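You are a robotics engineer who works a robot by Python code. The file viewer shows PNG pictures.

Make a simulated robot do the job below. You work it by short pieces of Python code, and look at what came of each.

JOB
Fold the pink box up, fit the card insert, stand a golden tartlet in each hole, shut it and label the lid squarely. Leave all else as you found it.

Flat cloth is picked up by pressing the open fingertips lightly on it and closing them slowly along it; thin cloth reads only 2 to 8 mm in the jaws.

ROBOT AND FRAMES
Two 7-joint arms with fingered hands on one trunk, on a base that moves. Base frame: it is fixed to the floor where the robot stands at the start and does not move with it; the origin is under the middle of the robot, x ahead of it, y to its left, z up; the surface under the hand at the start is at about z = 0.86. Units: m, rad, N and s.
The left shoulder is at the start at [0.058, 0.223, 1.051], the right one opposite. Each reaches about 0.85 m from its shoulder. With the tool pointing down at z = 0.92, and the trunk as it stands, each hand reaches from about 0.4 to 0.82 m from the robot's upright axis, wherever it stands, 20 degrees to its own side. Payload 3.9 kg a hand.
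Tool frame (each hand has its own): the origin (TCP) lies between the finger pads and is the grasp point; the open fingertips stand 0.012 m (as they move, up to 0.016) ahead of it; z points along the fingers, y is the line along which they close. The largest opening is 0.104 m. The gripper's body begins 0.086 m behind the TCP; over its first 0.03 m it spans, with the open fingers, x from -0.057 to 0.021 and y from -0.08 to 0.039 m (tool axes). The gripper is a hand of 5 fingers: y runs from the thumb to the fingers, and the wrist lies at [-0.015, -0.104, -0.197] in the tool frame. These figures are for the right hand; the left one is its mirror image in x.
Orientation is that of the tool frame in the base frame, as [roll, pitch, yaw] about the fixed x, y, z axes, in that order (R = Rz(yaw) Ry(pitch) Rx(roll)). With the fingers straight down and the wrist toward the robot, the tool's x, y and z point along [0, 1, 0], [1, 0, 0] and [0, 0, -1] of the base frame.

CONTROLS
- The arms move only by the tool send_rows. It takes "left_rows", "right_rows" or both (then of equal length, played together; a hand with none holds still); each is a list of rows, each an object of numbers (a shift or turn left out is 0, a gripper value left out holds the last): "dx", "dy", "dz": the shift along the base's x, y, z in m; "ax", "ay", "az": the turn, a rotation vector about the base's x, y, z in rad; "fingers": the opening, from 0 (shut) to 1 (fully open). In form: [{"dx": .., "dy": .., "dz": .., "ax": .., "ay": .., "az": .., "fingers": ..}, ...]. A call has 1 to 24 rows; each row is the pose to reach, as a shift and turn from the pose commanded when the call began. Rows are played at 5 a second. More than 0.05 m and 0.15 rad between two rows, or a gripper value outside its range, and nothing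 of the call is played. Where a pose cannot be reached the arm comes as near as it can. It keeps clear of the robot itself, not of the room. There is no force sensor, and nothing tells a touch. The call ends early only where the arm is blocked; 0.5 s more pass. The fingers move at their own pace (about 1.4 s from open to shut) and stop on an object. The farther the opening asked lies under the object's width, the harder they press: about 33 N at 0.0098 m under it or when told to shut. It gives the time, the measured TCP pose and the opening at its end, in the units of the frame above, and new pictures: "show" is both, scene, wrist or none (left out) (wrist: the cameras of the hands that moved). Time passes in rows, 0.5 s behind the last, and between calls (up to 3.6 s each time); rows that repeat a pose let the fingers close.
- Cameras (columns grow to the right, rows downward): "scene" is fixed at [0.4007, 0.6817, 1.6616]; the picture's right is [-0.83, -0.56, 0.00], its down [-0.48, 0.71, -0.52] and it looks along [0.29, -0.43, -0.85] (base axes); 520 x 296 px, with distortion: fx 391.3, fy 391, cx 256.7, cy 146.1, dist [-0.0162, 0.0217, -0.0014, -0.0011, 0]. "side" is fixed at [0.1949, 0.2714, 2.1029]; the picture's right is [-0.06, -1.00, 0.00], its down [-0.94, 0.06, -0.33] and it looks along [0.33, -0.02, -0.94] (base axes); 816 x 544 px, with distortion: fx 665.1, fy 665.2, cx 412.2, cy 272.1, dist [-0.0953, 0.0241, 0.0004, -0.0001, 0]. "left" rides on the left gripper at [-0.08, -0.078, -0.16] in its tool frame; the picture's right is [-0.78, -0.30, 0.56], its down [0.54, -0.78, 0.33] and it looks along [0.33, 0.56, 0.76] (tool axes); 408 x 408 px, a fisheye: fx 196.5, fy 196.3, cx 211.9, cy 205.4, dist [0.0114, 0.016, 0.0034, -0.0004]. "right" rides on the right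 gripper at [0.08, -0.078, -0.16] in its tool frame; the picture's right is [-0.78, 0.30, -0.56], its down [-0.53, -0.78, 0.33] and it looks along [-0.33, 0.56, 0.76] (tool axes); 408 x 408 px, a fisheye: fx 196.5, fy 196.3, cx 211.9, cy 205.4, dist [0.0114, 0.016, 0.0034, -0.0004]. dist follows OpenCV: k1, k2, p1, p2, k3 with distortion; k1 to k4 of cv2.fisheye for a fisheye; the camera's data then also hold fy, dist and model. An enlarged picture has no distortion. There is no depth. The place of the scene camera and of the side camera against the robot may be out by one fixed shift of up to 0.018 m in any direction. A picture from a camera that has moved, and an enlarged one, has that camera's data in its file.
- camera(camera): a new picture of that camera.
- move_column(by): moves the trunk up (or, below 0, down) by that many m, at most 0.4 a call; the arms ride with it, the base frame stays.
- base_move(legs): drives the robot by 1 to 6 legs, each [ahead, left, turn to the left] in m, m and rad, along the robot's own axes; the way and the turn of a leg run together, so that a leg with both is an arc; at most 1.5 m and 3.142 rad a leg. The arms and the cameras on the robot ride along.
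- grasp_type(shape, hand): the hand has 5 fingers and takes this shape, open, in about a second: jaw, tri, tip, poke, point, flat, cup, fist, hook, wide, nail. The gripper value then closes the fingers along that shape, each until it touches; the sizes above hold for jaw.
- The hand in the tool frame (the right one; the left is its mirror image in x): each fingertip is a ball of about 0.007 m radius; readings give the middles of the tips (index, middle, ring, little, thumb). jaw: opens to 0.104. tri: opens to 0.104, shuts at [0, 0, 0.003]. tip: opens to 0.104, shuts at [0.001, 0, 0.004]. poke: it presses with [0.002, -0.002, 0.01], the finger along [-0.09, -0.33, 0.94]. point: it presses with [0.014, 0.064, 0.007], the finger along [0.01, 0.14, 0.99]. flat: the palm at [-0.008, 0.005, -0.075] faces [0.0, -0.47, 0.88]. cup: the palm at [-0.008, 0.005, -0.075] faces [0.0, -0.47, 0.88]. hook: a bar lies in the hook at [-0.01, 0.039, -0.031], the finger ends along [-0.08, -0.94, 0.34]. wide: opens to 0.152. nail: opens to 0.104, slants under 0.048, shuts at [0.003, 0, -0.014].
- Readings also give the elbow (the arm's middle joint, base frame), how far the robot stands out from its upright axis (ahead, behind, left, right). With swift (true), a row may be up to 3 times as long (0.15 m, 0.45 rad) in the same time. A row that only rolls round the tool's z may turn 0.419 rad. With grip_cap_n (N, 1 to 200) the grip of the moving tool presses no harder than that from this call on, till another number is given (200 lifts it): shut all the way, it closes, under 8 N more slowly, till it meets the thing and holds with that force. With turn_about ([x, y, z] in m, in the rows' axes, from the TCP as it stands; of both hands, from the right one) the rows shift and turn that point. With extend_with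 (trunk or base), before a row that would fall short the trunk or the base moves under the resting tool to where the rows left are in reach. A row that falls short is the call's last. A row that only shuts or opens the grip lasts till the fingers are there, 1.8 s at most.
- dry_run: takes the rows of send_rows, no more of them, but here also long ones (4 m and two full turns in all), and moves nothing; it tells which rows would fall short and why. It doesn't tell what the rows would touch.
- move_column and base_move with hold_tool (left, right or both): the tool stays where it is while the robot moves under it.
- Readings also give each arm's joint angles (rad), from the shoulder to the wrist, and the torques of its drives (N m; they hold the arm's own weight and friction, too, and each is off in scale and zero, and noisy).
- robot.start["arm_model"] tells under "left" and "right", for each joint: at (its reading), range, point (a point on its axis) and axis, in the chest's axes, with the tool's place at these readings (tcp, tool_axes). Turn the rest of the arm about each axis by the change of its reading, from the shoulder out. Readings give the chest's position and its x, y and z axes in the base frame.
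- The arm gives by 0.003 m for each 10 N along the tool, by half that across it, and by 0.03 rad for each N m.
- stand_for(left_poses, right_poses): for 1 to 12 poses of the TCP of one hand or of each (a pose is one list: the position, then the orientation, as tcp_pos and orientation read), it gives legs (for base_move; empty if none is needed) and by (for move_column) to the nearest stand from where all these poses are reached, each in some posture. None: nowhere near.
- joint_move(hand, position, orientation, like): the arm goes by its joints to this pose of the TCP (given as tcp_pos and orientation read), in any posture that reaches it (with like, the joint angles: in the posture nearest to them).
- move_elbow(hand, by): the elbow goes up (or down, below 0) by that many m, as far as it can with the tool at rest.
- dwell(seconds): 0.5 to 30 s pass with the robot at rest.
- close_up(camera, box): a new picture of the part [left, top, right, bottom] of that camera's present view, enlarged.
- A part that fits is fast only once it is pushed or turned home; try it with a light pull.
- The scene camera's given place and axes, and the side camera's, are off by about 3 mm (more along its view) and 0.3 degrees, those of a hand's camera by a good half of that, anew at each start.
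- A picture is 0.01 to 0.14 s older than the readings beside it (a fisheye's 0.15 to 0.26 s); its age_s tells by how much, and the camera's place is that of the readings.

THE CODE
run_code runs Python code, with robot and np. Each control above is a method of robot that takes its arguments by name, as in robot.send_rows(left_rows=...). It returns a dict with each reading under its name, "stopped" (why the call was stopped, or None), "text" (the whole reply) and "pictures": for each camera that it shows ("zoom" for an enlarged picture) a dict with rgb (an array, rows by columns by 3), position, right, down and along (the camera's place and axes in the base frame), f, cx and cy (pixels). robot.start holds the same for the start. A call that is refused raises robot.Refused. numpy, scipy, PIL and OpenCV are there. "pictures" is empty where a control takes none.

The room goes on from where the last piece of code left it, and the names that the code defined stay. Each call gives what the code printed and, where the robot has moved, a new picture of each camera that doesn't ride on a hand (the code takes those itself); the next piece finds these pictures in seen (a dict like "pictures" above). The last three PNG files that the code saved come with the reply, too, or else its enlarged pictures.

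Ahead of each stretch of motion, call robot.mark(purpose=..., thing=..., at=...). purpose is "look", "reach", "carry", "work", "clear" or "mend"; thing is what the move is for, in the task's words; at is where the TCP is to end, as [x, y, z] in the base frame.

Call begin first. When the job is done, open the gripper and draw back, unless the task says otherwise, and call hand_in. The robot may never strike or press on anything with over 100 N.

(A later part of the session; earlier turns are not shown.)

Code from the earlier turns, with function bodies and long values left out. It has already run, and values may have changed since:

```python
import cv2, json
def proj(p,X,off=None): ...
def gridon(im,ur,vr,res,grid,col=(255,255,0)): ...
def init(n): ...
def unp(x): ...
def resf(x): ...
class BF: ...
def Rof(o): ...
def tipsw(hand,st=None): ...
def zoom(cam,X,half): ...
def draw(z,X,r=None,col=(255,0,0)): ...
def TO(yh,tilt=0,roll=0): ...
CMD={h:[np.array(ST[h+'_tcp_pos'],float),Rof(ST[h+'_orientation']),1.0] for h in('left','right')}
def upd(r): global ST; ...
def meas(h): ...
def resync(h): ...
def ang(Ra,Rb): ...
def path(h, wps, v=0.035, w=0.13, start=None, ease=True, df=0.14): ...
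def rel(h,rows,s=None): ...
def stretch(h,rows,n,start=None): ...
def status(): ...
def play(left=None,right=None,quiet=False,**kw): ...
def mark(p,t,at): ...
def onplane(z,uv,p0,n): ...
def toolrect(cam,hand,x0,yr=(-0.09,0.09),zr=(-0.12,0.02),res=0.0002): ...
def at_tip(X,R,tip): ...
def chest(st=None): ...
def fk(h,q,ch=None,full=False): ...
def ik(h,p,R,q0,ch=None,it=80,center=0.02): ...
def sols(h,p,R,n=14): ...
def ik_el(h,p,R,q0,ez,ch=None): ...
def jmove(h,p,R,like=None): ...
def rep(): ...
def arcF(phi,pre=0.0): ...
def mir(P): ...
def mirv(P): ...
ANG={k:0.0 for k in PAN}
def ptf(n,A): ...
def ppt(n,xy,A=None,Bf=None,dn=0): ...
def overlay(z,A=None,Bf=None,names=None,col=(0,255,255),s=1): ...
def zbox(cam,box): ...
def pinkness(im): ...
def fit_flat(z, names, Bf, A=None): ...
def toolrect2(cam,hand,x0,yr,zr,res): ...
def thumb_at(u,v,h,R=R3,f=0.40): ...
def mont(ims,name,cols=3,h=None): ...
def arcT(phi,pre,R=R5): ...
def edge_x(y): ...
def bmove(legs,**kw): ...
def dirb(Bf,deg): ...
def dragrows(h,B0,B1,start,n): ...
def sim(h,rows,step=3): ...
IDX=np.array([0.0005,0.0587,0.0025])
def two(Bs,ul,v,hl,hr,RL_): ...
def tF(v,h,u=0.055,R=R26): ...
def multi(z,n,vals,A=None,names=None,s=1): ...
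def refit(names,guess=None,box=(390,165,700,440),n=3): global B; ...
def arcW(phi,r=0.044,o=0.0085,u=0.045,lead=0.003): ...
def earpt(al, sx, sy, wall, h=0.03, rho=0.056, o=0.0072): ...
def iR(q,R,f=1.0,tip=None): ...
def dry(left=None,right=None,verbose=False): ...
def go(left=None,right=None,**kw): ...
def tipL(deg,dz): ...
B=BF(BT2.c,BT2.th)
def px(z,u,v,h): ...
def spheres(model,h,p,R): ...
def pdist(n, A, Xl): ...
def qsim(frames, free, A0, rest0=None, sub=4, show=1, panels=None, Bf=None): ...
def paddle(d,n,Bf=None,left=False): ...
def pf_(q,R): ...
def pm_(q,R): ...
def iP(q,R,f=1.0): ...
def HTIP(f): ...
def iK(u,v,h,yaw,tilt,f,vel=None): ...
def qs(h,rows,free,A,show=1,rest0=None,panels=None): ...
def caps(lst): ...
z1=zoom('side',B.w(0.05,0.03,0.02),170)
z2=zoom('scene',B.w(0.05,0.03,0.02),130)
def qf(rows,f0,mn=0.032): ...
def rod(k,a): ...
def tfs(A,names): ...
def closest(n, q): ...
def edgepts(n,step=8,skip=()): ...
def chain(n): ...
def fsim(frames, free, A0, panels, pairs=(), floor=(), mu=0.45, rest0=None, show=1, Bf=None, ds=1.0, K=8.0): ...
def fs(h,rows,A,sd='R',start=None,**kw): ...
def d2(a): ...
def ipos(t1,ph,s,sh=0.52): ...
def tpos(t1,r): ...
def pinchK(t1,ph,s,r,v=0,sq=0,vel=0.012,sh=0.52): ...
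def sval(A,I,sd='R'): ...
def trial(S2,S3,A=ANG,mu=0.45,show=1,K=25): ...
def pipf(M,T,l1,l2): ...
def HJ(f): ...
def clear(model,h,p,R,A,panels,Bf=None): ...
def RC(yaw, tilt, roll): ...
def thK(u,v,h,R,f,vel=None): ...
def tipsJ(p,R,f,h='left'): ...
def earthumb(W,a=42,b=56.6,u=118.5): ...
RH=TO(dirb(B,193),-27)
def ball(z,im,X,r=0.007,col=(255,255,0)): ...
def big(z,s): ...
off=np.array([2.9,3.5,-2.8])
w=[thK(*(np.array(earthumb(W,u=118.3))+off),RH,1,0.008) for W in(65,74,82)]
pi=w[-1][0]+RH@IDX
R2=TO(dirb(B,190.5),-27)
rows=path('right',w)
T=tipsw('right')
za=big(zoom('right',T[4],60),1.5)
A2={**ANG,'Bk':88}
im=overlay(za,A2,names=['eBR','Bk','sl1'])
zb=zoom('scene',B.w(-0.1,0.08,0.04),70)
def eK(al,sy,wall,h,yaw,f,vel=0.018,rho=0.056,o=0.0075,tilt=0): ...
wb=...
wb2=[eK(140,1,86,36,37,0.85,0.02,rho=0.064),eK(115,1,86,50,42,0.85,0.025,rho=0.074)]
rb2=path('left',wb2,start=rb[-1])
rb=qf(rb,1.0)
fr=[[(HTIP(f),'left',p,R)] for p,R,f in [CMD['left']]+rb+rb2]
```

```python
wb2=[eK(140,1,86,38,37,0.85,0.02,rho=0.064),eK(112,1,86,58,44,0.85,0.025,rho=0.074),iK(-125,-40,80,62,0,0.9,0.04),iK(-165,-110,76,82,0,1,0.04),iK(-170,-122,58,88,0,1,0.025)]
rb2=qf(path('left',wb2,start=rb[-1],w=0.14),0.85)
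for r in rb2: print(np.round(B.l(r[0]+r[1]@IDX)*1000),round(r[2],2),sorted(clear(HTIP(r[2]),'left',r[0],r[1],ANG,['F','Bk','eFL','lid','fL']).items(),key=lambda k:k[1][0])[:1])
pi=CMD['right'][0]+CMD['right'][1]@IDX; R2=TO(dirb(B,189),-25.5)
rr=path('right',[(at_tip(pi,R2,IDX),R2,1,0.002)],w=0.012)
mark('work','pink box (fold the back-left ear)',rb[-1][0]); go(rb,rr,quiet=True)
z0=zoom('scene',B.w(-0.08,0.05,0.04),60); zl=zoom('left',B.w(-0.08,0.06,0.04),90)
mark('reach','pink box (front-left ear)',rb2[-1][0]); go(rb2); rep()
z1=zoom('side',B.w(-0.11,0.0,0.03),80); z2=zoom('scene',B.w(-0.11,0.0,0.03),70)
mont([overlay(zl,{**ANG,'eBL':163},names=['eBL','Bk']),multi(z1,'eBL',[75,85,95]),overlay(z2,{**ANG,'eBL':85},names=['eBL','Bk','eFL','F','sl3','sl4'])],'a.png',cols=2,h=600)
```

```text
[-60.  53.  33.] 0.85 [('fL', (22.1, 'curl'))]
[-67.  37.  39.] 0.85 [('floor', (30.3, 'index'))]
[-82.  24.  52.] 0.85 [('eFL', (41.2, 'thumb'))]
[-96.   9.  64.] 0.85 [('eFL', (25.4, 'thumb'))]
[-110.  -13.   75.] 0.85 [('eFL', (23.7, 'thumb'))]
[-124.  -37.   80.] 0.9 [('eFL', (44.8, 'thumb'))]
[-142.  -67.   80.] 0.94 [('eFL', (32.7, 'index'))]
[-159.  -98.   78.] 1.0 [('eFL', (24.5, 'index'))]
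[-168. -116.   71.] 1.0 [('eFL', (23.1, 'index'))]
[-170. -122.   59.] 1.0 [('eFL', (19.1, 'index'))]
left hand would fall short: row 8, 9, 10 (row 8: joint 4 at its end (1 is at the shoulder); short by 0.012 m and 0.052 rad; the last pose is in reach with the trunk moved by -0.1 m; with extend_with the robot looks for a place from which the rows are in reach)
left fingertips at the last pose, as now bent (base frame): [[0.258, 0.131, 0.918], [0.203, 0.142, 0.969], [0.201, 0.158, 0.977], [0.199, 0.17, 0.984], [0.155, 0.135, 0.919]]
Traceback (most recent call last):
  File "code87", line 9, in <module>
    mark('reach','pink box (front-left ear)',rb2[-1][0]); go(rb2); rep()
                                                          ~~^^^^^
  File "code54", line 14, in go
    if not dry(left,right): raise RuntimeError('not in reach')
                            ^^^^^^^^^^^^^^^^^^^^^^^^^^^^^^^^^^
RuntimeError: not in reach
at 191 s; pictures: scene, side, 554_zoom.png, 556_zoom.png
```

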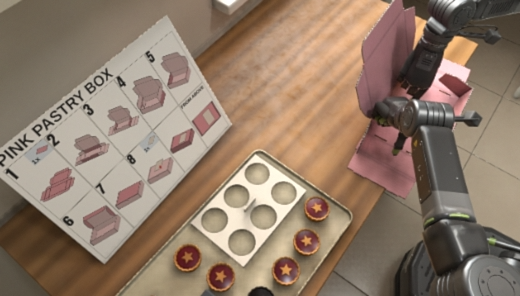

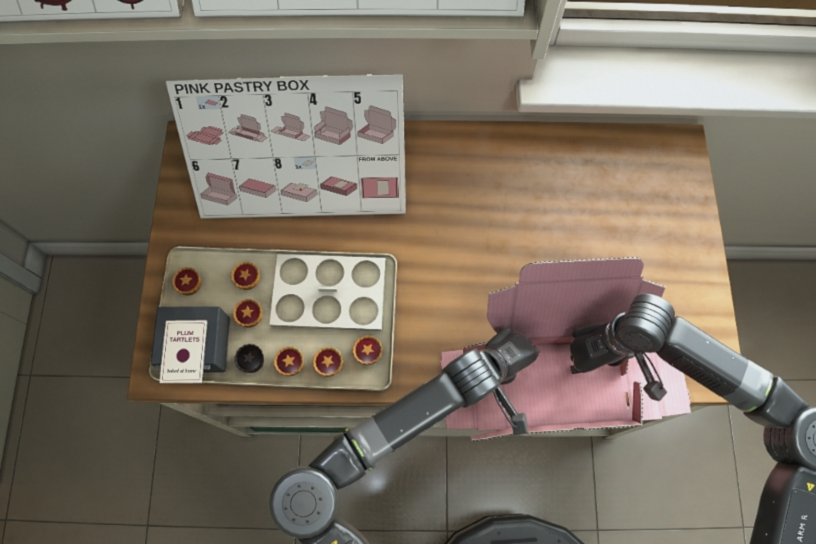

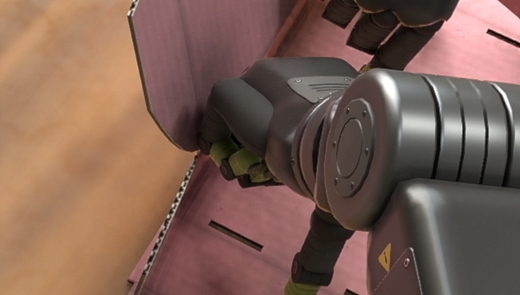

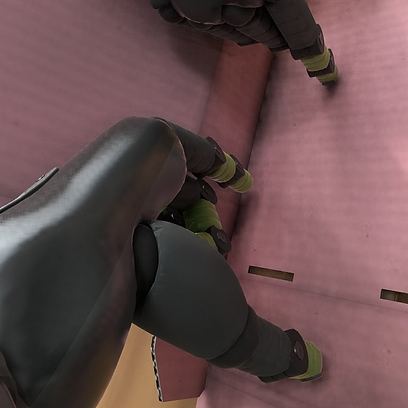

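```python
status(); rep()
z1=zoom('side',B.w(-0.13,0.06,0.03),70); z2=zoom('scene',B.w(-0.13,0.06,0.03),55); z3=zoom('left',B.w(-0.15,0.07,0.03),80)
A2={**ANG,'Bk':88}
mont([multi(z1,'eBL',[-8,10],A2,names=['eBL','Bk','sl3']),multi(z2,'eBL',[-8,10],A2,names=['eBL','Bk','sl3'],s=1.5),multi(z3,'eBL',[-8,10],A2,names=['eBL','Bk','sl3'],s=1.5)],'a.png',cols=2,h=600)
for r in rb: print(np.round(B.l(r[0]+r[1]@np.array([0,0.007+0.0517*r[2],0.003]))*1000),round(r[2],2))
```

```text
left tcp [0.4133 0.0675 0.8932] err mm [-0.4  0.5  0.2] rot [-0.3  0.1  0.1] w 0.0887 elbow [0.1979, 0.4148, 1.1027] q [1.955, 0.682, -1.717, 1.756, 1.656, -0.885, 0.127]
right tcp [ 0.4158 -0.1004  0.8944] err mm [-2.7  9.3 11.1] rot [ 1.7 -0.7 -0.4] w 0.0864 elbow [0.2391, -0.3507, 1.0839] q [1.862, 0.463, -1.534, 1.41, 1.81, -1.497, -0.761]
t 189.9 chest [-0.0995, 0.0011, 1.0541]
left tips(box mm) [[-65.5, 55.8, 29.7], [-116.0, 30.1, 80.3], [-127.6, 42.7, 88.6], [-135.8, 52.3, 94.6], [-149.0, -3.2, 29.9]] 
  tool [[0.3, 50.7, 3.6], [8.0, -5.2, -47.2], [25.0, -7.4, -55.5], [37.5, -8.6, -61.6], [0.0, -51.5, 3.2]] tq [13.96, 0.2, 6.82, -1.74, -0.07, 0.64, -0.13]
right tips(box mm) [[15.6, 22.6, 8.7], [45.1, 35.4, 79.3], [41.2, 50.9, 87.9], [38.9, 62.1, 94.5], [111.9, 36.8, 56.3]] 
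  tool [[0.1, 52.4, 4.9], [-9.3, -4.6, -46.9], [-25.3, -6.6, -55.2], [-36.9, -8.7, -61.3], [-0.3, -55.9, 0.9]] tq [8.33, 1.44, -0.01, 0.61, -1.04, -1.71, -0.09]
[-175.  105.   68.] 1.0
[-173.  104.   50.] 0.91
[-171.   99.   32.] 0.85
[-172.   83.   30.] 0.85
[-170.   65.   30.] 0.85
[-164.   49.   30.] 0.85
[-151.   35.   30.] 0.85
[-136.   27.   30.] 0.85
[-118.   23.   30.] 0.85
[-100.   26.   30.] 0.85
[-84.  33.  30.] 0.85
[-72.  44.  30.] 0.85
[-66.  52.  30.] 0.85
[-65.  56.  30.] 0.85
at 193 s; pictures: a.png
```

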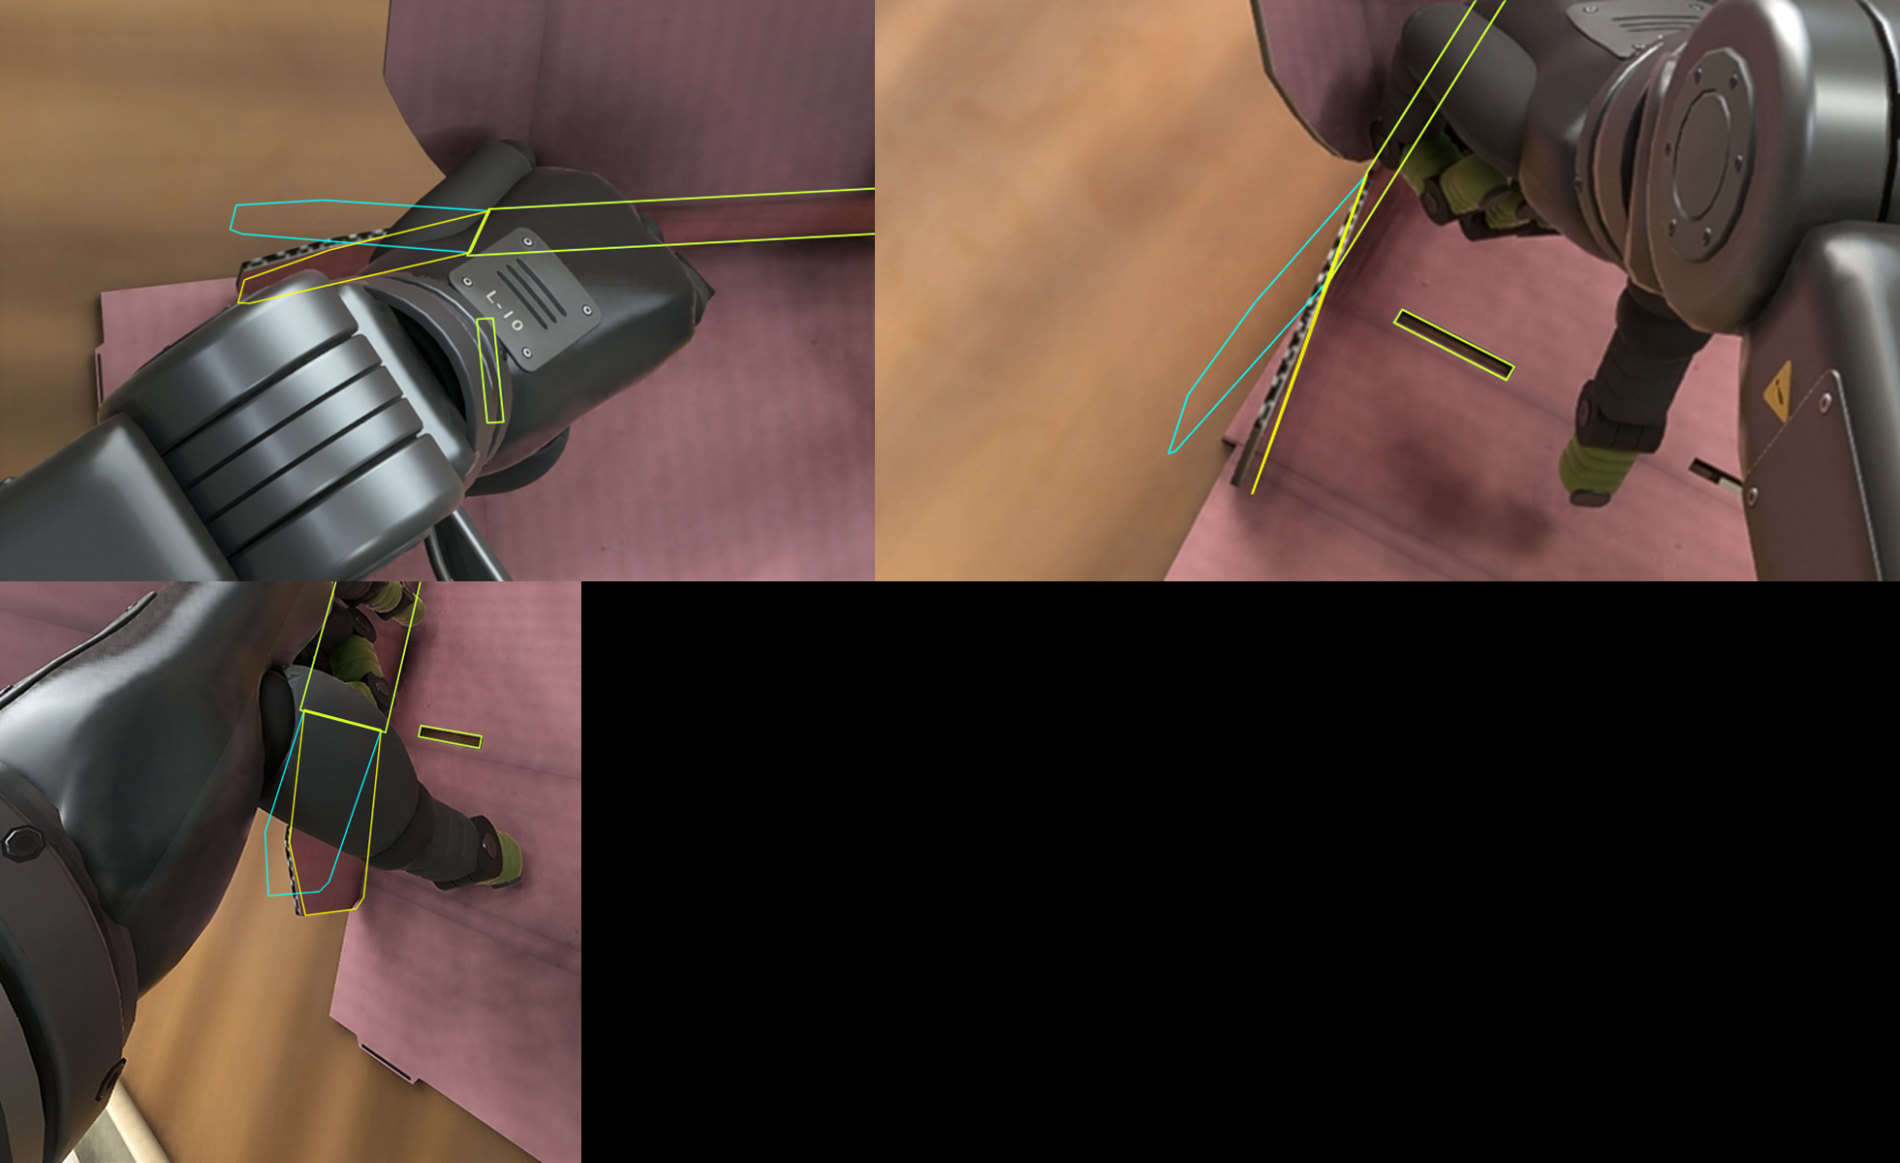

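```python
T=tipsw('right'); za=big(zoom('right',T[4],60),2); A2={**ANG,'Bk':90}
im=multi(za,'eBR',[86,100],A2,names=['eBR','Bk','sl1']); ball(za,im,T[4])
z1=zoom('side',B.w(0.12,0.03,0.03),50); z2=zoom('scene',B.w(0.12,0.03,0.03),40)
mont([za['rgb'],im,multi(z1,'eBR',[86,100],A2,names=['eBR','sl1','sl2','eFR']),multi(z2,'eBR',[86,100],A2,names=['eBR','sl1','sl2','eFR'],s=1.5)],'a.png',cols=2,h=700)
```

```text
at 196 s; pictures: a.png
```

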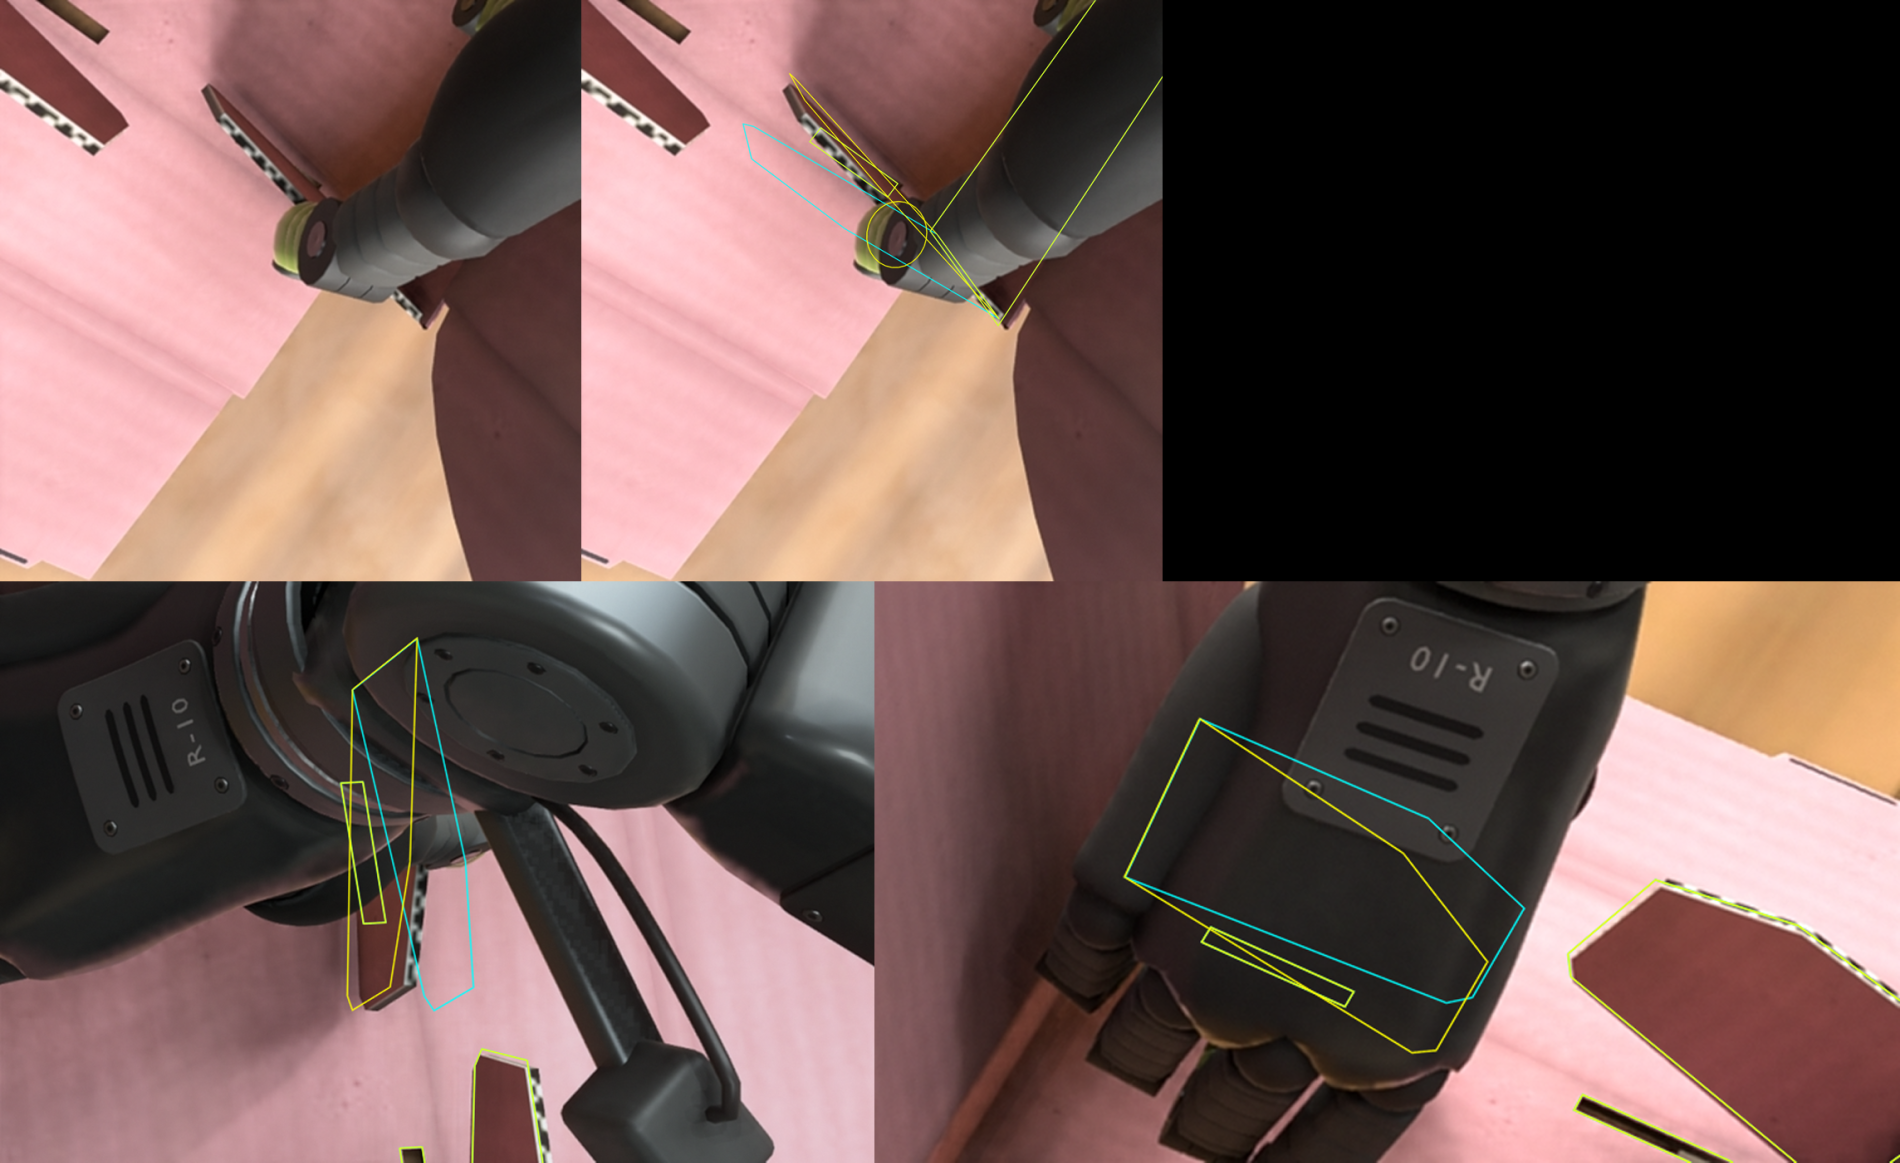

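```python
ANG.update(Bk=89,eBL=7,eBR=97)
w1=[iK(-100,42,58,35,0,0.85,0.03),iK(-160,56,70,35,0,0.85,0.035),iK(-176,92,64,35,0,0.85,0.025),iK(-176,97,42,35,0,0.85,0.018),iK(-174,94,28,35,0,0.85,0.012)]
ra=path('left',w1)
wb=[eK(a,1,88,28,35,0.85,rho=0.054,vel=0.016) for a in(12,38,65,95,125,145)]+[eK(163,1,88,28,35,0.85,0.01,rho=0.054)]
rb=path('left',wb,start=ra[-1])
for r in ra+rb: print(np.round(B.l(r[0]+r[1]@np.array([0,0.007+0.0517*r[2],0.003]))*1000),sorted(clear(HTIP(r[2]),'left',r[0],r[1],ANG,['F','Bk','eBL','lid','fL']).items(),key=lambda k:k[1][0])[:2])
pi=CMD['right'][0]+CMD['right'][1]@IDX; R2=TO(dirb(B,189),-26.2)
rr=path('right',[(at_tip(pi+[0,0.003,0],R2,IDX),R2,1,0.002)],w=0.012)
mark('mend','pink box (back-left ear, second try)',ra[-1][0]); go(ra,rr); rep()
z3=zoom('left',B.w(-0.16,0.08,0.03),70); z2=zoom('scene',B.w(-0.15,0.07,0.03),50)
im=overlay(big(z3,1.5),names=['eBL','sl3']); ball(big(z3,1.5),im,tipsw('left')[0])
mont([im,overlay(z2,names=['eBL','Bk','sl3'],s=1.5)],'a.png',cols=2,h=600)
```

```text
[-73.  49.  40.] [('fL', (20.3, 'curl')), ('lid', (21.2, 'curl'))]
[-95.  42.  56.] [('Bk', (28.8, 'index')), ('lid', (28.8, 'index'))]
[-126.   45.   65.] [('eBL', (27.1, 'index')), ('Bk', (29.0, 'index'))]
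[-158.   55.   70.] [('eBL', (20.1, 'index')), ('fL', (35.2, 'index'))]
[-171.   75.   68.] [('eBL', (12.8, 'index')), ('fL', (27.7, 'index'))]
[-176.   93.   63.] [('eBL', (19.6, 'index')), ('fL', (20.1, 'index'))]
[-176.   97.   45.] [('eBL', (18.0, 'index')), ('fL', (23.5, 'index'))]
[-175.   96.   33.] [('eBL', (15.1, 'index')), ('floor', (24.0, 'index'))]
[-174.   94.   28.] [('eBL', (12.3, 'index')), ('floor', (19.4, 'index'))]
[-173.   86.   28.] [('eBL', (4.6, 'index')), ('floor', (19.4, 'index'))]
[-170.   71.   28.] [('eBL', (-6.9, 'index')), ('floor', (19.4, 'index'))]
[-165.   56.   28.] [('eBL', (8.8, 'index')), ('floor', (19.4, 'index'))]
[-157.   42.   28.] [('floor', (19.4, 'index')), ('eBL', (22.9, 'index'))]
[-145.   32.   28.] [('floor', (19.4, 'index')), ('eBL', (30.4, 'curl'))]
[-130.   26.   28.] [('floor', (19.4, 'index')), ('eBL', (33.7, 'curl'))]
[-115.   24.   28.] [('floor', (19.4, 'index')), ('eBL', (35.9, 'curl'))]
[-99.  27.  28.] [('floor', (19.4, 'index')), ('eBL', (34.4, 'curl'))]
[-85.  33.  28.] [('floor', (19.4, 'index')), ('Bk', (30.0, 'curl'))]
[-74.  43.  28.] [('floor', (19.4, 'index')), ('fL', (20.2, 'curl'))]
[-68.  52.  28.] [('fL', (12.8, 'curl')), ('lid', (13.6, 'curl'))]
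[-67.  56.  28.] [('fL', (9.3, 'curl')), ('lid', (10.2, 'curl'))]
left tcp [0.4509 0.1769 0.8916] err mm [-0.9  0.6  0.6] rot [-0.3 -0.   0.1] w 0.0887 elbow [0.1641, 0.4591, 1.0819] q [1.881, 0.857, -1.656, 1.595, 1.831, -0.963, -0.272]
right tcp [ 0.4166 -0.0986  0.8954] err mm [-1.8  7.8 11.4] rot [ 1.9 -0.5 -0.2] w 0.0846 elbow [0.2426, -0.3485, 1.0871] q [1.857, 0.449, -1.539, 1.401, 1.805, -1.499, -0.761]
t 198.0 chest [-0.0995, 0.0024, 1.0568]
left tips(box mm) [[-175.0, 93.2, 28.2], [-225.4, 67.4, 78.8], [-237.1, 80.0, 87.0], [-245.3, 89.6, 93.0], [-258.4, 34.2, 28.2]] 
  tool [[0.3, 50.7, 3.6], [8.0, -5.2, -47.2], [25.0, -7.4, -55.5], [37.5, -8.6, -61.6], [0.0, -51.5, 3.2]] tq [14.46, 0.6, 6.68, -1.06, 0.16, 0.62, -0.07]
right tips(box mm) [[17.5, 22.9, 11.0], [42.9, 36.2, 80.1], [38.8, 51.7, 88.7], [36.5, 63.0, 95.3], [109.9, 35.1, 58.1]] 
  tool [[0.9, 48.6, 4.7], [-9.3, -4.6, -46.9], [-25.3, -6.6, -55.2], [-36.9, -8.7, -61.3], [2.3, -55.7, 0.4]] tq [9.4, 1.27, 1.02, 0.83, -1.09, -1.51, 0.03]
at 198 s; pictures: scene, side, a.png
```

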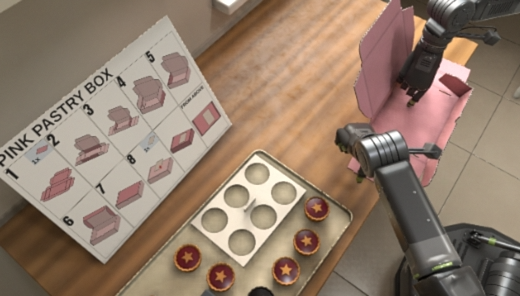

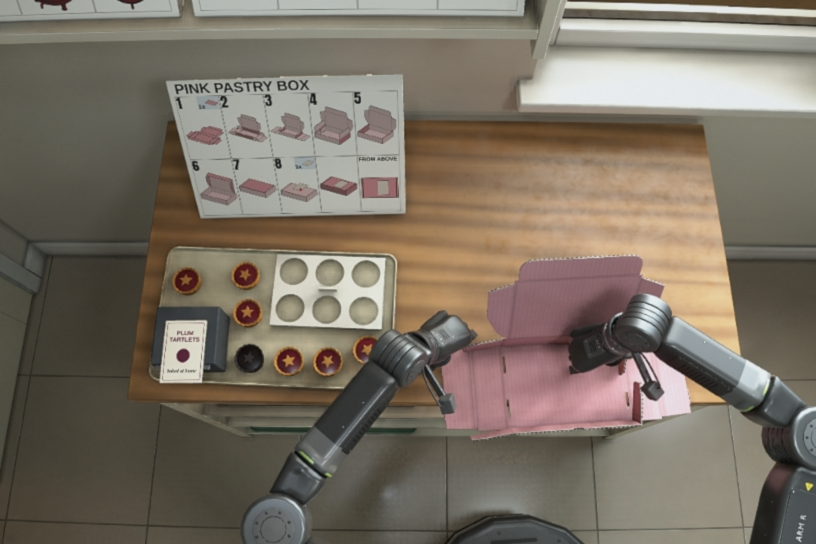

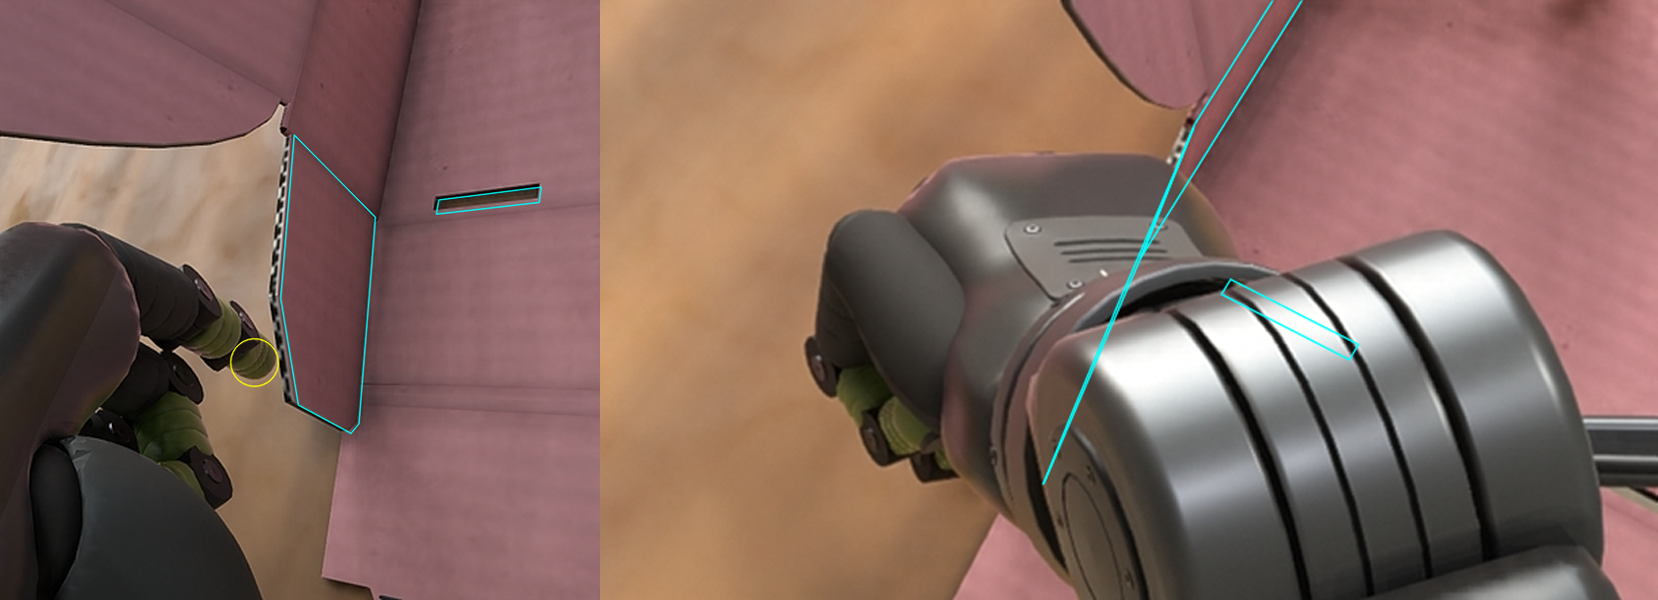

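```python
mark('work','pink box (fold the back-left ear)',rb[-1][0]); go(rb); rep()
z3=zoom('left',B.w(-0.08,0.06,0.03),70); z2=zoom('scene',B.w(-0.1,0.06,0.03),50)
A2={**ANG,'eBL':163}
im=overlay(big(z3,1.5),A2,names=['eBL','sl3']); ball(big(z3,1.5),im,tipsw('left')[0])
mont([im,overlay(z2,A2,names=['eBL','Bk','sl3'],s=1.5)],'a.png',cols=2,h=600)
```

```text
left tcp [0.4146 0.068  0.8926] err mm [ 1.4 -0.9  1.6] rot [-0.4  0.1  0.1] w 0.0892 elbow [0.1965, 0.4139, 1.104] q [1.951, 0.688, -1.726, 1.759, 1.655, -0.876, 0.126]
right tcp [ 0.4154 -0.0995  0.8953] err mm [-3.   6.9 11.3] rot [ 1.9 -0.5 -0.2] w 0.09 elbow [0.2426, -0.3485, 1.0871] q [1.862, 0.449, -1.538, 1.401, 1.806, -1.503, -0.759]
t 201.8 chest [-0.1003, 0.0005, 1.0557]
left tips(box mm) [[-66.0, 57.1, 29.2], [-116.5, 31.3, 79.7], [-128.2, 44.0, 87.9], [-136.4, 53.5, 94.0], [-149.5, -1.9, 29.2]] 
  tool [[0.3, 50.7, 3.6], [8.0, -5.2, -47.2], [25.0, -7.4, -55.5], [37.5, -8.6, -61.6], [0.0, -51.5, 3.2]] tq [14.68, 0.04, 6.66, -1.89, -0.2, 0.62, -0.05]
right tips(box mm) [[17.1, 21.6, 10.9], [43.8, 35.0, 80.0], [39.7, 50.5, 88.6], [37.4, 61.8, 95.2], [114.7, 36.5, 58.8]] 
  tool [[0.8, 49.8, 4.2], [-9.3, -4.6, -46.9], [-25.3, -6.6, -55.2], [-36.9, -8.7, -61.3], [0.3, -59.9, 1.4]] tq [9.61, 0.62, 1.09, 1.07, -0.95, -1.34, 0.02]
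at 202 s; pictures: scene, side, a.png
```

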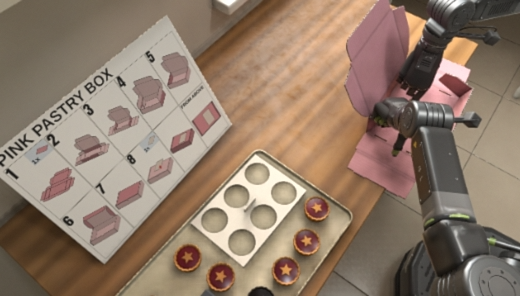

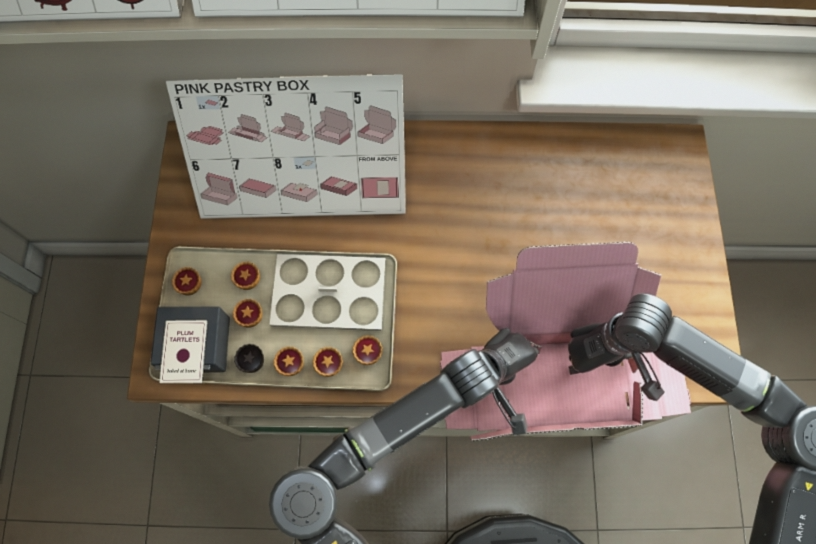

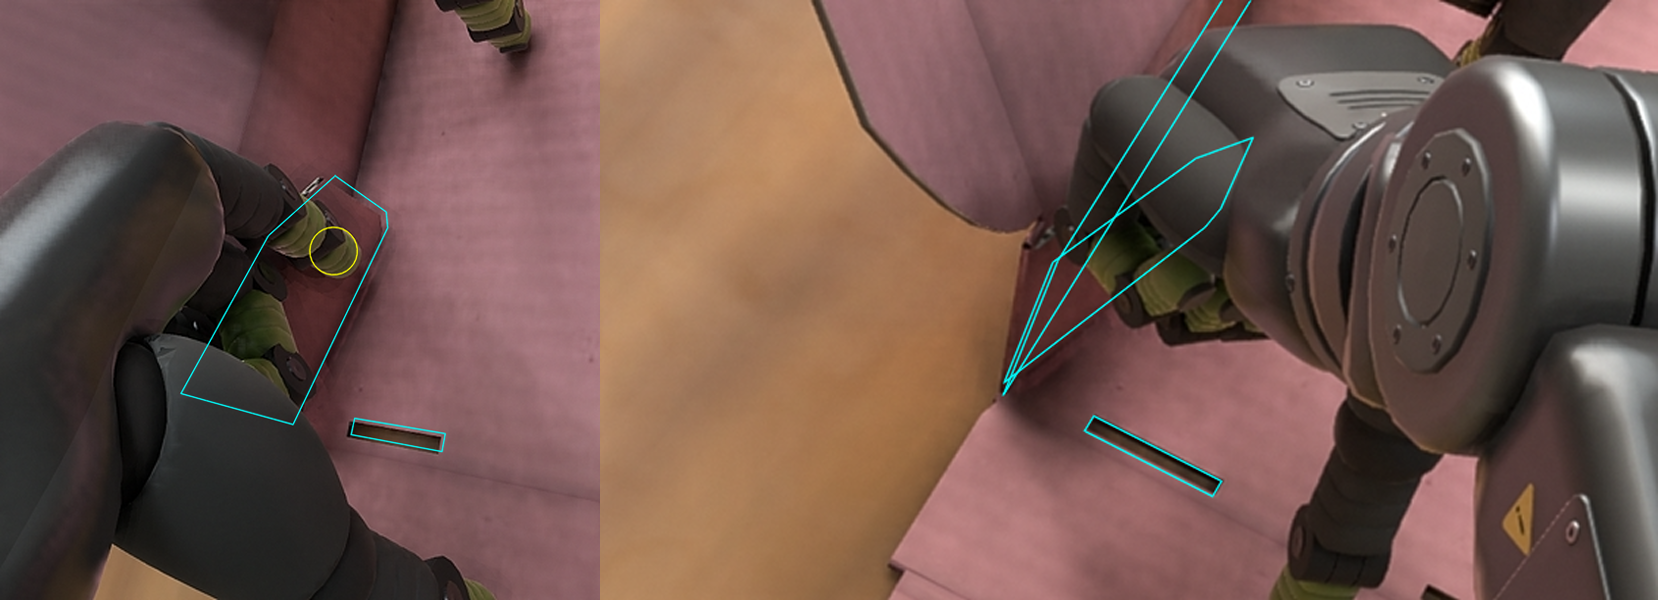

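```python
T=tipsw('right'); za=big(zoom('right',T[4],60),2); 
im=multi(za,'Bk',[75,85],{**ANG,'eBR':100},names=['eBR','Bk','sl1']); ball(za,im,T[4])
z1=zoom('side',B.w(0.12,0.03,0.03),50); z2=zoom('scene',B.w(-0.09,0.07,0.03),50)
mont([za['rgb'],im,multi(z1,'Bk',[75,85],{**ANG,'eBR':100},names=['eBR','sl1','sl2','eFR']),multi(z2,'Bk',[75,85],{**ANG,'eBL':158},names=['eBL','Bk','sl3'],s=1.5)],'a.png',cols=2,h=700)
```

```text
at 205 s; pictures: a.png
```

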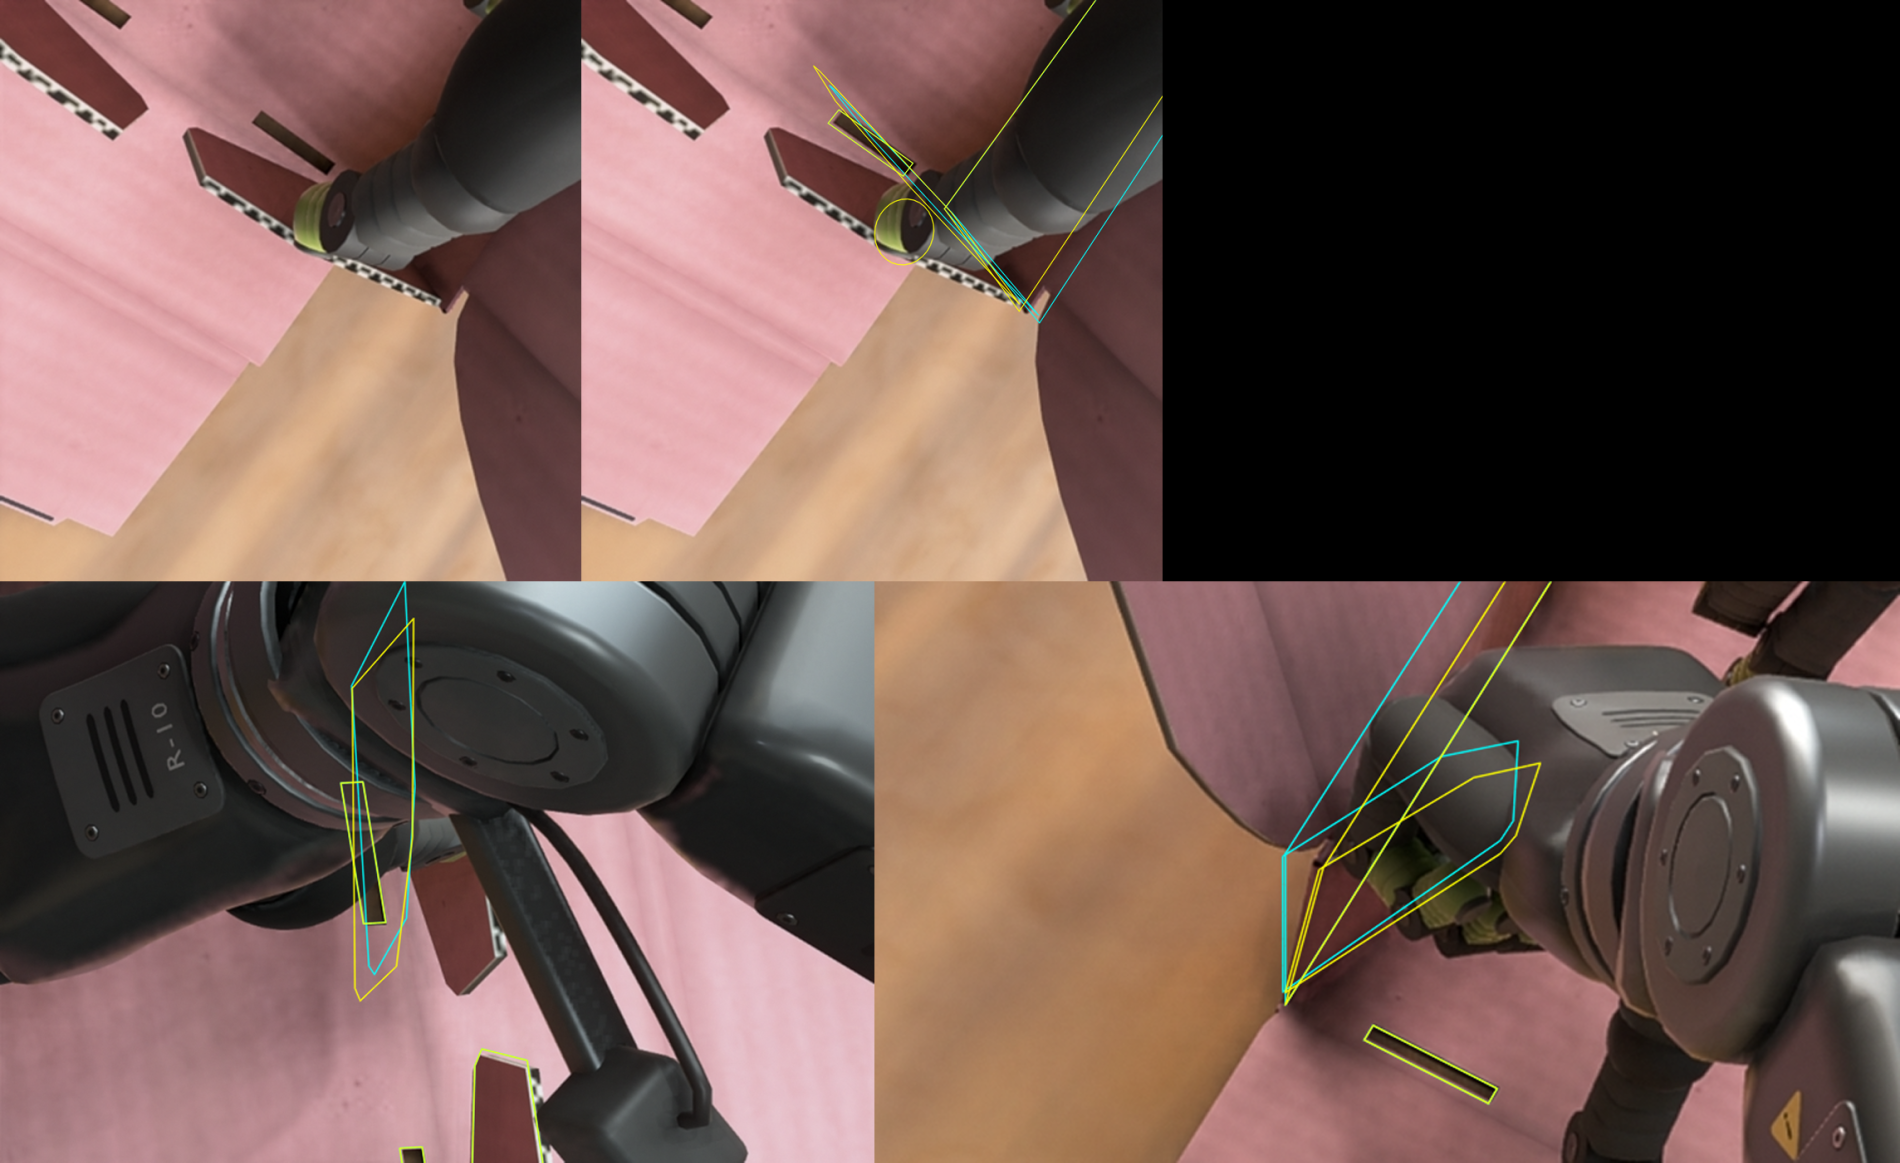

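```python
ANG.update(Bk=83,eBR=82,eBL=86)
w1=[eK(140,1,83,36,37,0.85,0.02,rho=0.064),eK(112,1,83,58,40,0.85,0.025,rho=0.074),iK(-125,-40,82,44,0,0.85,0.04),iK(-165,-118,78,48,0,0.85,0.04),iK(-172,-130,56,48,0,0.85,0.022),iK(-171,-122,37,48,0,0.85,0.015)]
ra=path('left',w1)
def fK(al,h,yaw,f=None,tv=-93,vel=0.016,rho=0.054):
    q=earpt(al,-1,-1,76,h/1000,rho,0.0075)*1000
    if f is None: f=((q[1]-tv)/np.sin(np.radians(yaw))-14.5)/103.2
    return iK(*q,yaw,0,f,vel)
wb=[fK(0,36,50,0.85),fK(30,36,56,0.85),fK(60,36,64,0.8),fK(90,36,72,0.62),fK(120,36,78),fK(145,36,82),fK(163,36,84,vel=0.01)]
print([round(w[2],2) for w in wb])
rb=qf(path('left',wb,start=ra[-1],df=0.1),0.85)
print(len(ra),len(rb),dry(ra+rb))
for r in ra: print(np.round(B.l(r[0]+r[1]@np.array([0,0.007+0.0517*r[2],0.003]))*1000),sorted(clear(HTIP(r[2]),'left',r[0],r[1],ANG,['F','Bk','eFL','lid','fL']).items(),key=lambda k:k[1][0])[:2])
fr=[[(HTIP(f),'left',p,R)] for p,R,f in [ra[-1]]+rb]
o,rest=fsim(fr,['eFL','F'],ANG,['eFL','F','eBL'],show=1); print(rest['eFL'],rest['F'])
```

```text
[0.85, 0.85, 0.8, 0.62, np.float64(0.42), np.float64(0.29), np.float64(0.15)]
left hand would fall short: row 9, 10, 11 (row 9: joint 4 at its end (1 is at the shoulder); short by 0.012 m and 0.0 rad; another posture of the arm reaches the last pose; with extend_with the robot looks for a place from which the rows are in reach)
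left fingertips at the last pose, as now bent (base frame): [[0.36, 0.024, 0.896], [0.306, 0.038, 0.947], [0.305, 0.054, 0.955], [0.304, 0.067, 0.962], [0.258, 0.034, 0.897]]
11 14 False
[-68.  47.  30.] [('floor', (21.7, 'index')), ('lid', (24.8, 'curl'))]
[-73.  32.  38.] [('floor', (29.4, 'index')), ('Bk', (42.0, 'index'))]
[-87.  21.  51.] [('floor', (42.5, 'index')), ('eFL', (47.0, 'thumb'))]
[-103.    1.   66.] [('eFL', (35.3, 'thumb')), ('floor', (57.5, 'index'))]
[-120.  -30.   81.] [('eFL', (38.5, 'thumb')), ('F', (59.8, 'index'))]
[-138.  -65.   82.] [('eFL', (36.7, 'index')), ('F', (37.3, 'index'))]
[-156. -102.   80.] [('eFL', (26.8, 'index')), ('F', (41.7, 'index'))]
[-167. -122.   75.] [('eFL', (30.4, 'index')), ('F', (56.1, 'index'))]
[-172. -130.   56.] [('eFL', (25.6, 'index')), ('floor', (47.5, 'index'))]
[-172. -127.   43.] [('eFL', (19.4, 'index')), ('floor', (34.0, 'index'))]
[-171. -122.   37.] [('eFL', (14.4, 'index')), ('floor', (28.4, 'index'))]
0 eFL -12 F 75 |  | low 31
1 eFL -12 F 75 |  | low 30
2 eFL -2 F 77 | l:index-eFL 0.4 | low 30
3 eFL 16 F 78 | l:index-eFL 0.5 | low 30
4 eFL 33 F 80 | l:index-eFL 0.6 | low 30
5 eFL 49 F 81 | l:index-eFL 0.8 | low 30
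6 eFL 63 F 82 | l:index-eFL 1.0 | low 30
7 eFL 76 F 83 | l:index-eFL 1.2 | low 30
8 eFL 89 F 82 | l:index-eFL 1.3 | low 30
9 eFL 101 F 81 | l:index-eFL 1.4 | low 30
10 eFL 113 F 80 | l:index-eFL 1.4 l:thumb-F 2.5 | low 30
11 eFL 130 F 83 | l:index-eFL 1.8 l:thumb-F 2.0 | low 30
12 eFL 147 F 81 | l:index-eFL 2.0 l:thumb-F 1.6 | low 30
13 eFL 160 F 80 | l:index-eFL 2.1 l:thumb-F 1.9 | low 30
14 eFL 166 F 80 | l:index-eFL 2.2 l:thumb-F 2.0 | low 30
88.85528119255405 75.0
at 207 s; pictures: scene, side
```

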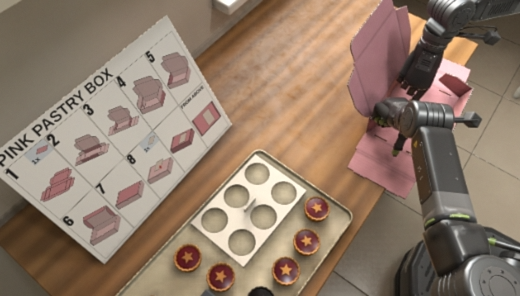

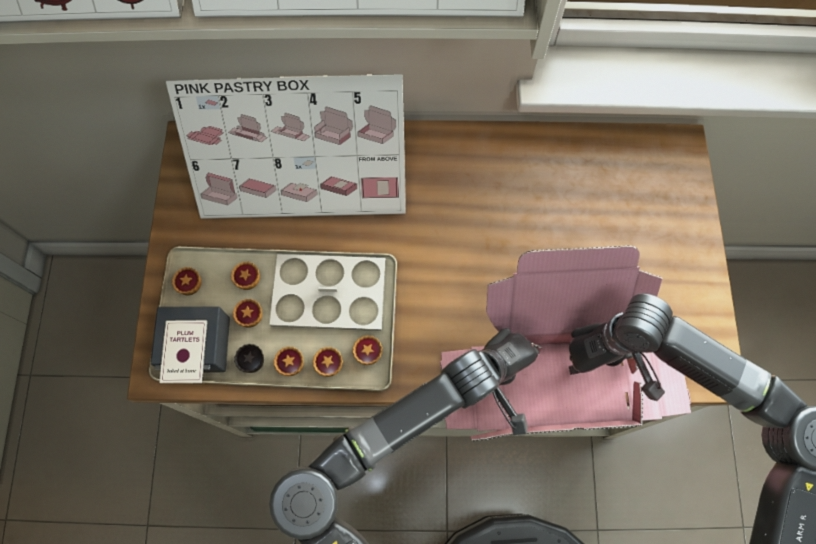

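```python
w1=[eK(140,1,83,36,35,0.85,0.02,rho=0.064),eK(112,1,83,58,33,0.85,0.025,rho=0.074),iK(-125,-40,82,28,0,0.85,0.04),iK(-165,-116,78,22,0,0.85,0.04),iK(-172,-128,56,22,0,0.85,0.022),iK(-171,-120,37,24,0,0.85,0.015)]
ra=path('left',w1)
wb=[fK(0,36,28,0.85),fK(30,36,42,0.85),fK(60,36,56,0.8),fK(90,36,69,0.62),fK(120,36,78),fK(143,36,82),fK(159,36,84,vel=0.01)]
rb=qf(path('left',wb,start=ra[-1],df=0.1),0.85)
print(len(ra),len(rb),dry(ra+rb),[round(r[2],2) for r in rb])
print(min(min(k[0] for k in clear(HTIP(r[2]),'left',r[0],r[1],ANG,['F','Bk','eFL','lid','fL']).values()) for r in ra))
fr=[[(HTIP(f),'left',p,R)] for p,R,f in [ra[-1]]+rb]
o,rest=fsim(fr,['eFL','F'],ANG,['eFL','F','eBL'],show=3); print(o[-1]['eFL'])
mark('reach','pink box (front-left ear)',ra[-1][0]); go(ra); rep()
z1=zoom('side',B.w(-0.11,0.0,0.03),80); z2=zoom('scene',B.w(-0.11,0.03,0.03),60); z3=big(zoom('left',B.w(-0.15,-0.08,0.03),90),1.5)
im=overlay(z3,names=['eFL','F','sl4']); ball(z3,im,tipsw('left')[0])
mont([multi(z1,'eBL',[75,85,95]),overlay(z2,names=['eBL','Bk','eFL','F','sl3','sl4'],s=1.5),im],'a.png',cols=2,h=600)
```

```text
10 14 True [0.85, 0.85, 0.85, 0.85, 0.85, 0.79, 0.73, 0.66, 0.58, 0.5, 0.41, 0.32, 0.23, 0.18]
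12.4
0 eFL -12 F 75 |  | low 31
3 eFL 18 F 78 | l:index-eFL 0.5 | low 30
6 eFL 63 F 82 | l:index-eFL 1.0 | low 30
9 eFL 99 F 81 | l:index-eFL 1.4 | low 30
12 eFL 142 F 82 | l:index-eFL 1.9 l:thumb-F 1.6 | low 30
161.98650498040868
left tcp [0.2455 0.1793 0.9021] err mm [-0.8  0.9  2.1] rot [-0.1  0.1 -0.1] w 0.0871 elbow [0.0478, 0.5301, 1.0779] q [1.977, 1.272, -1.648, 2.314, 1.81, -0.995, -0.133]
right tcp [ 0.4153 -0.0997  0.8952] err mm [-3.1  6.7 11.2] rot [ 2.1 -0.4 -0.3] w 0.0901 elbow [0.2426, -0.3485, 1.0871] q [1.854, 0.449, -1.539, 1.395, 1.806, -1.501, -0.768]
t 212.4 chest [-0.1022, 0.0025, 1.0577]
left tips(box mm) [[-172.2, -120.7, 38.6], [-226.5, -136.3, 89.3], [-235.5, -121.6, 97.5], [-241.6, -110.7, 103.6], [-265.5, -162.4, 38.8]] 
  tool [[0.3, 50.7, 3.6], [8.0, -5.2, -47.2], [25.0, -7.4, -55.5], [37.5, -8.6, -61.6], [0.0, -51.5, 3.2]] tq [7.42, -1.42, 4.92, -1.45, 0.03, 0.65, -0.05]
right tips(box mm) [[17.2, 21.8, 10.5], [44.1, 35.0, 80.0], [40.2, 50.5, 88.6], [37.8, 61.8, 95.1], [115.0, 36.4, 58.5]] 
  tool [[0.5, 49.9, 4.6], [-9.3, -4.6, -46.9], [-25.3, -6.6, -55.2], [-36.9, -8.7, -61.3], [0.3, -59.9, 1.4]] tq [9.13, 0.56, 0.71, 0.68, -1.06, -1.05, -0.02]
at 213 s; pictures: scene, side, a.png
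```

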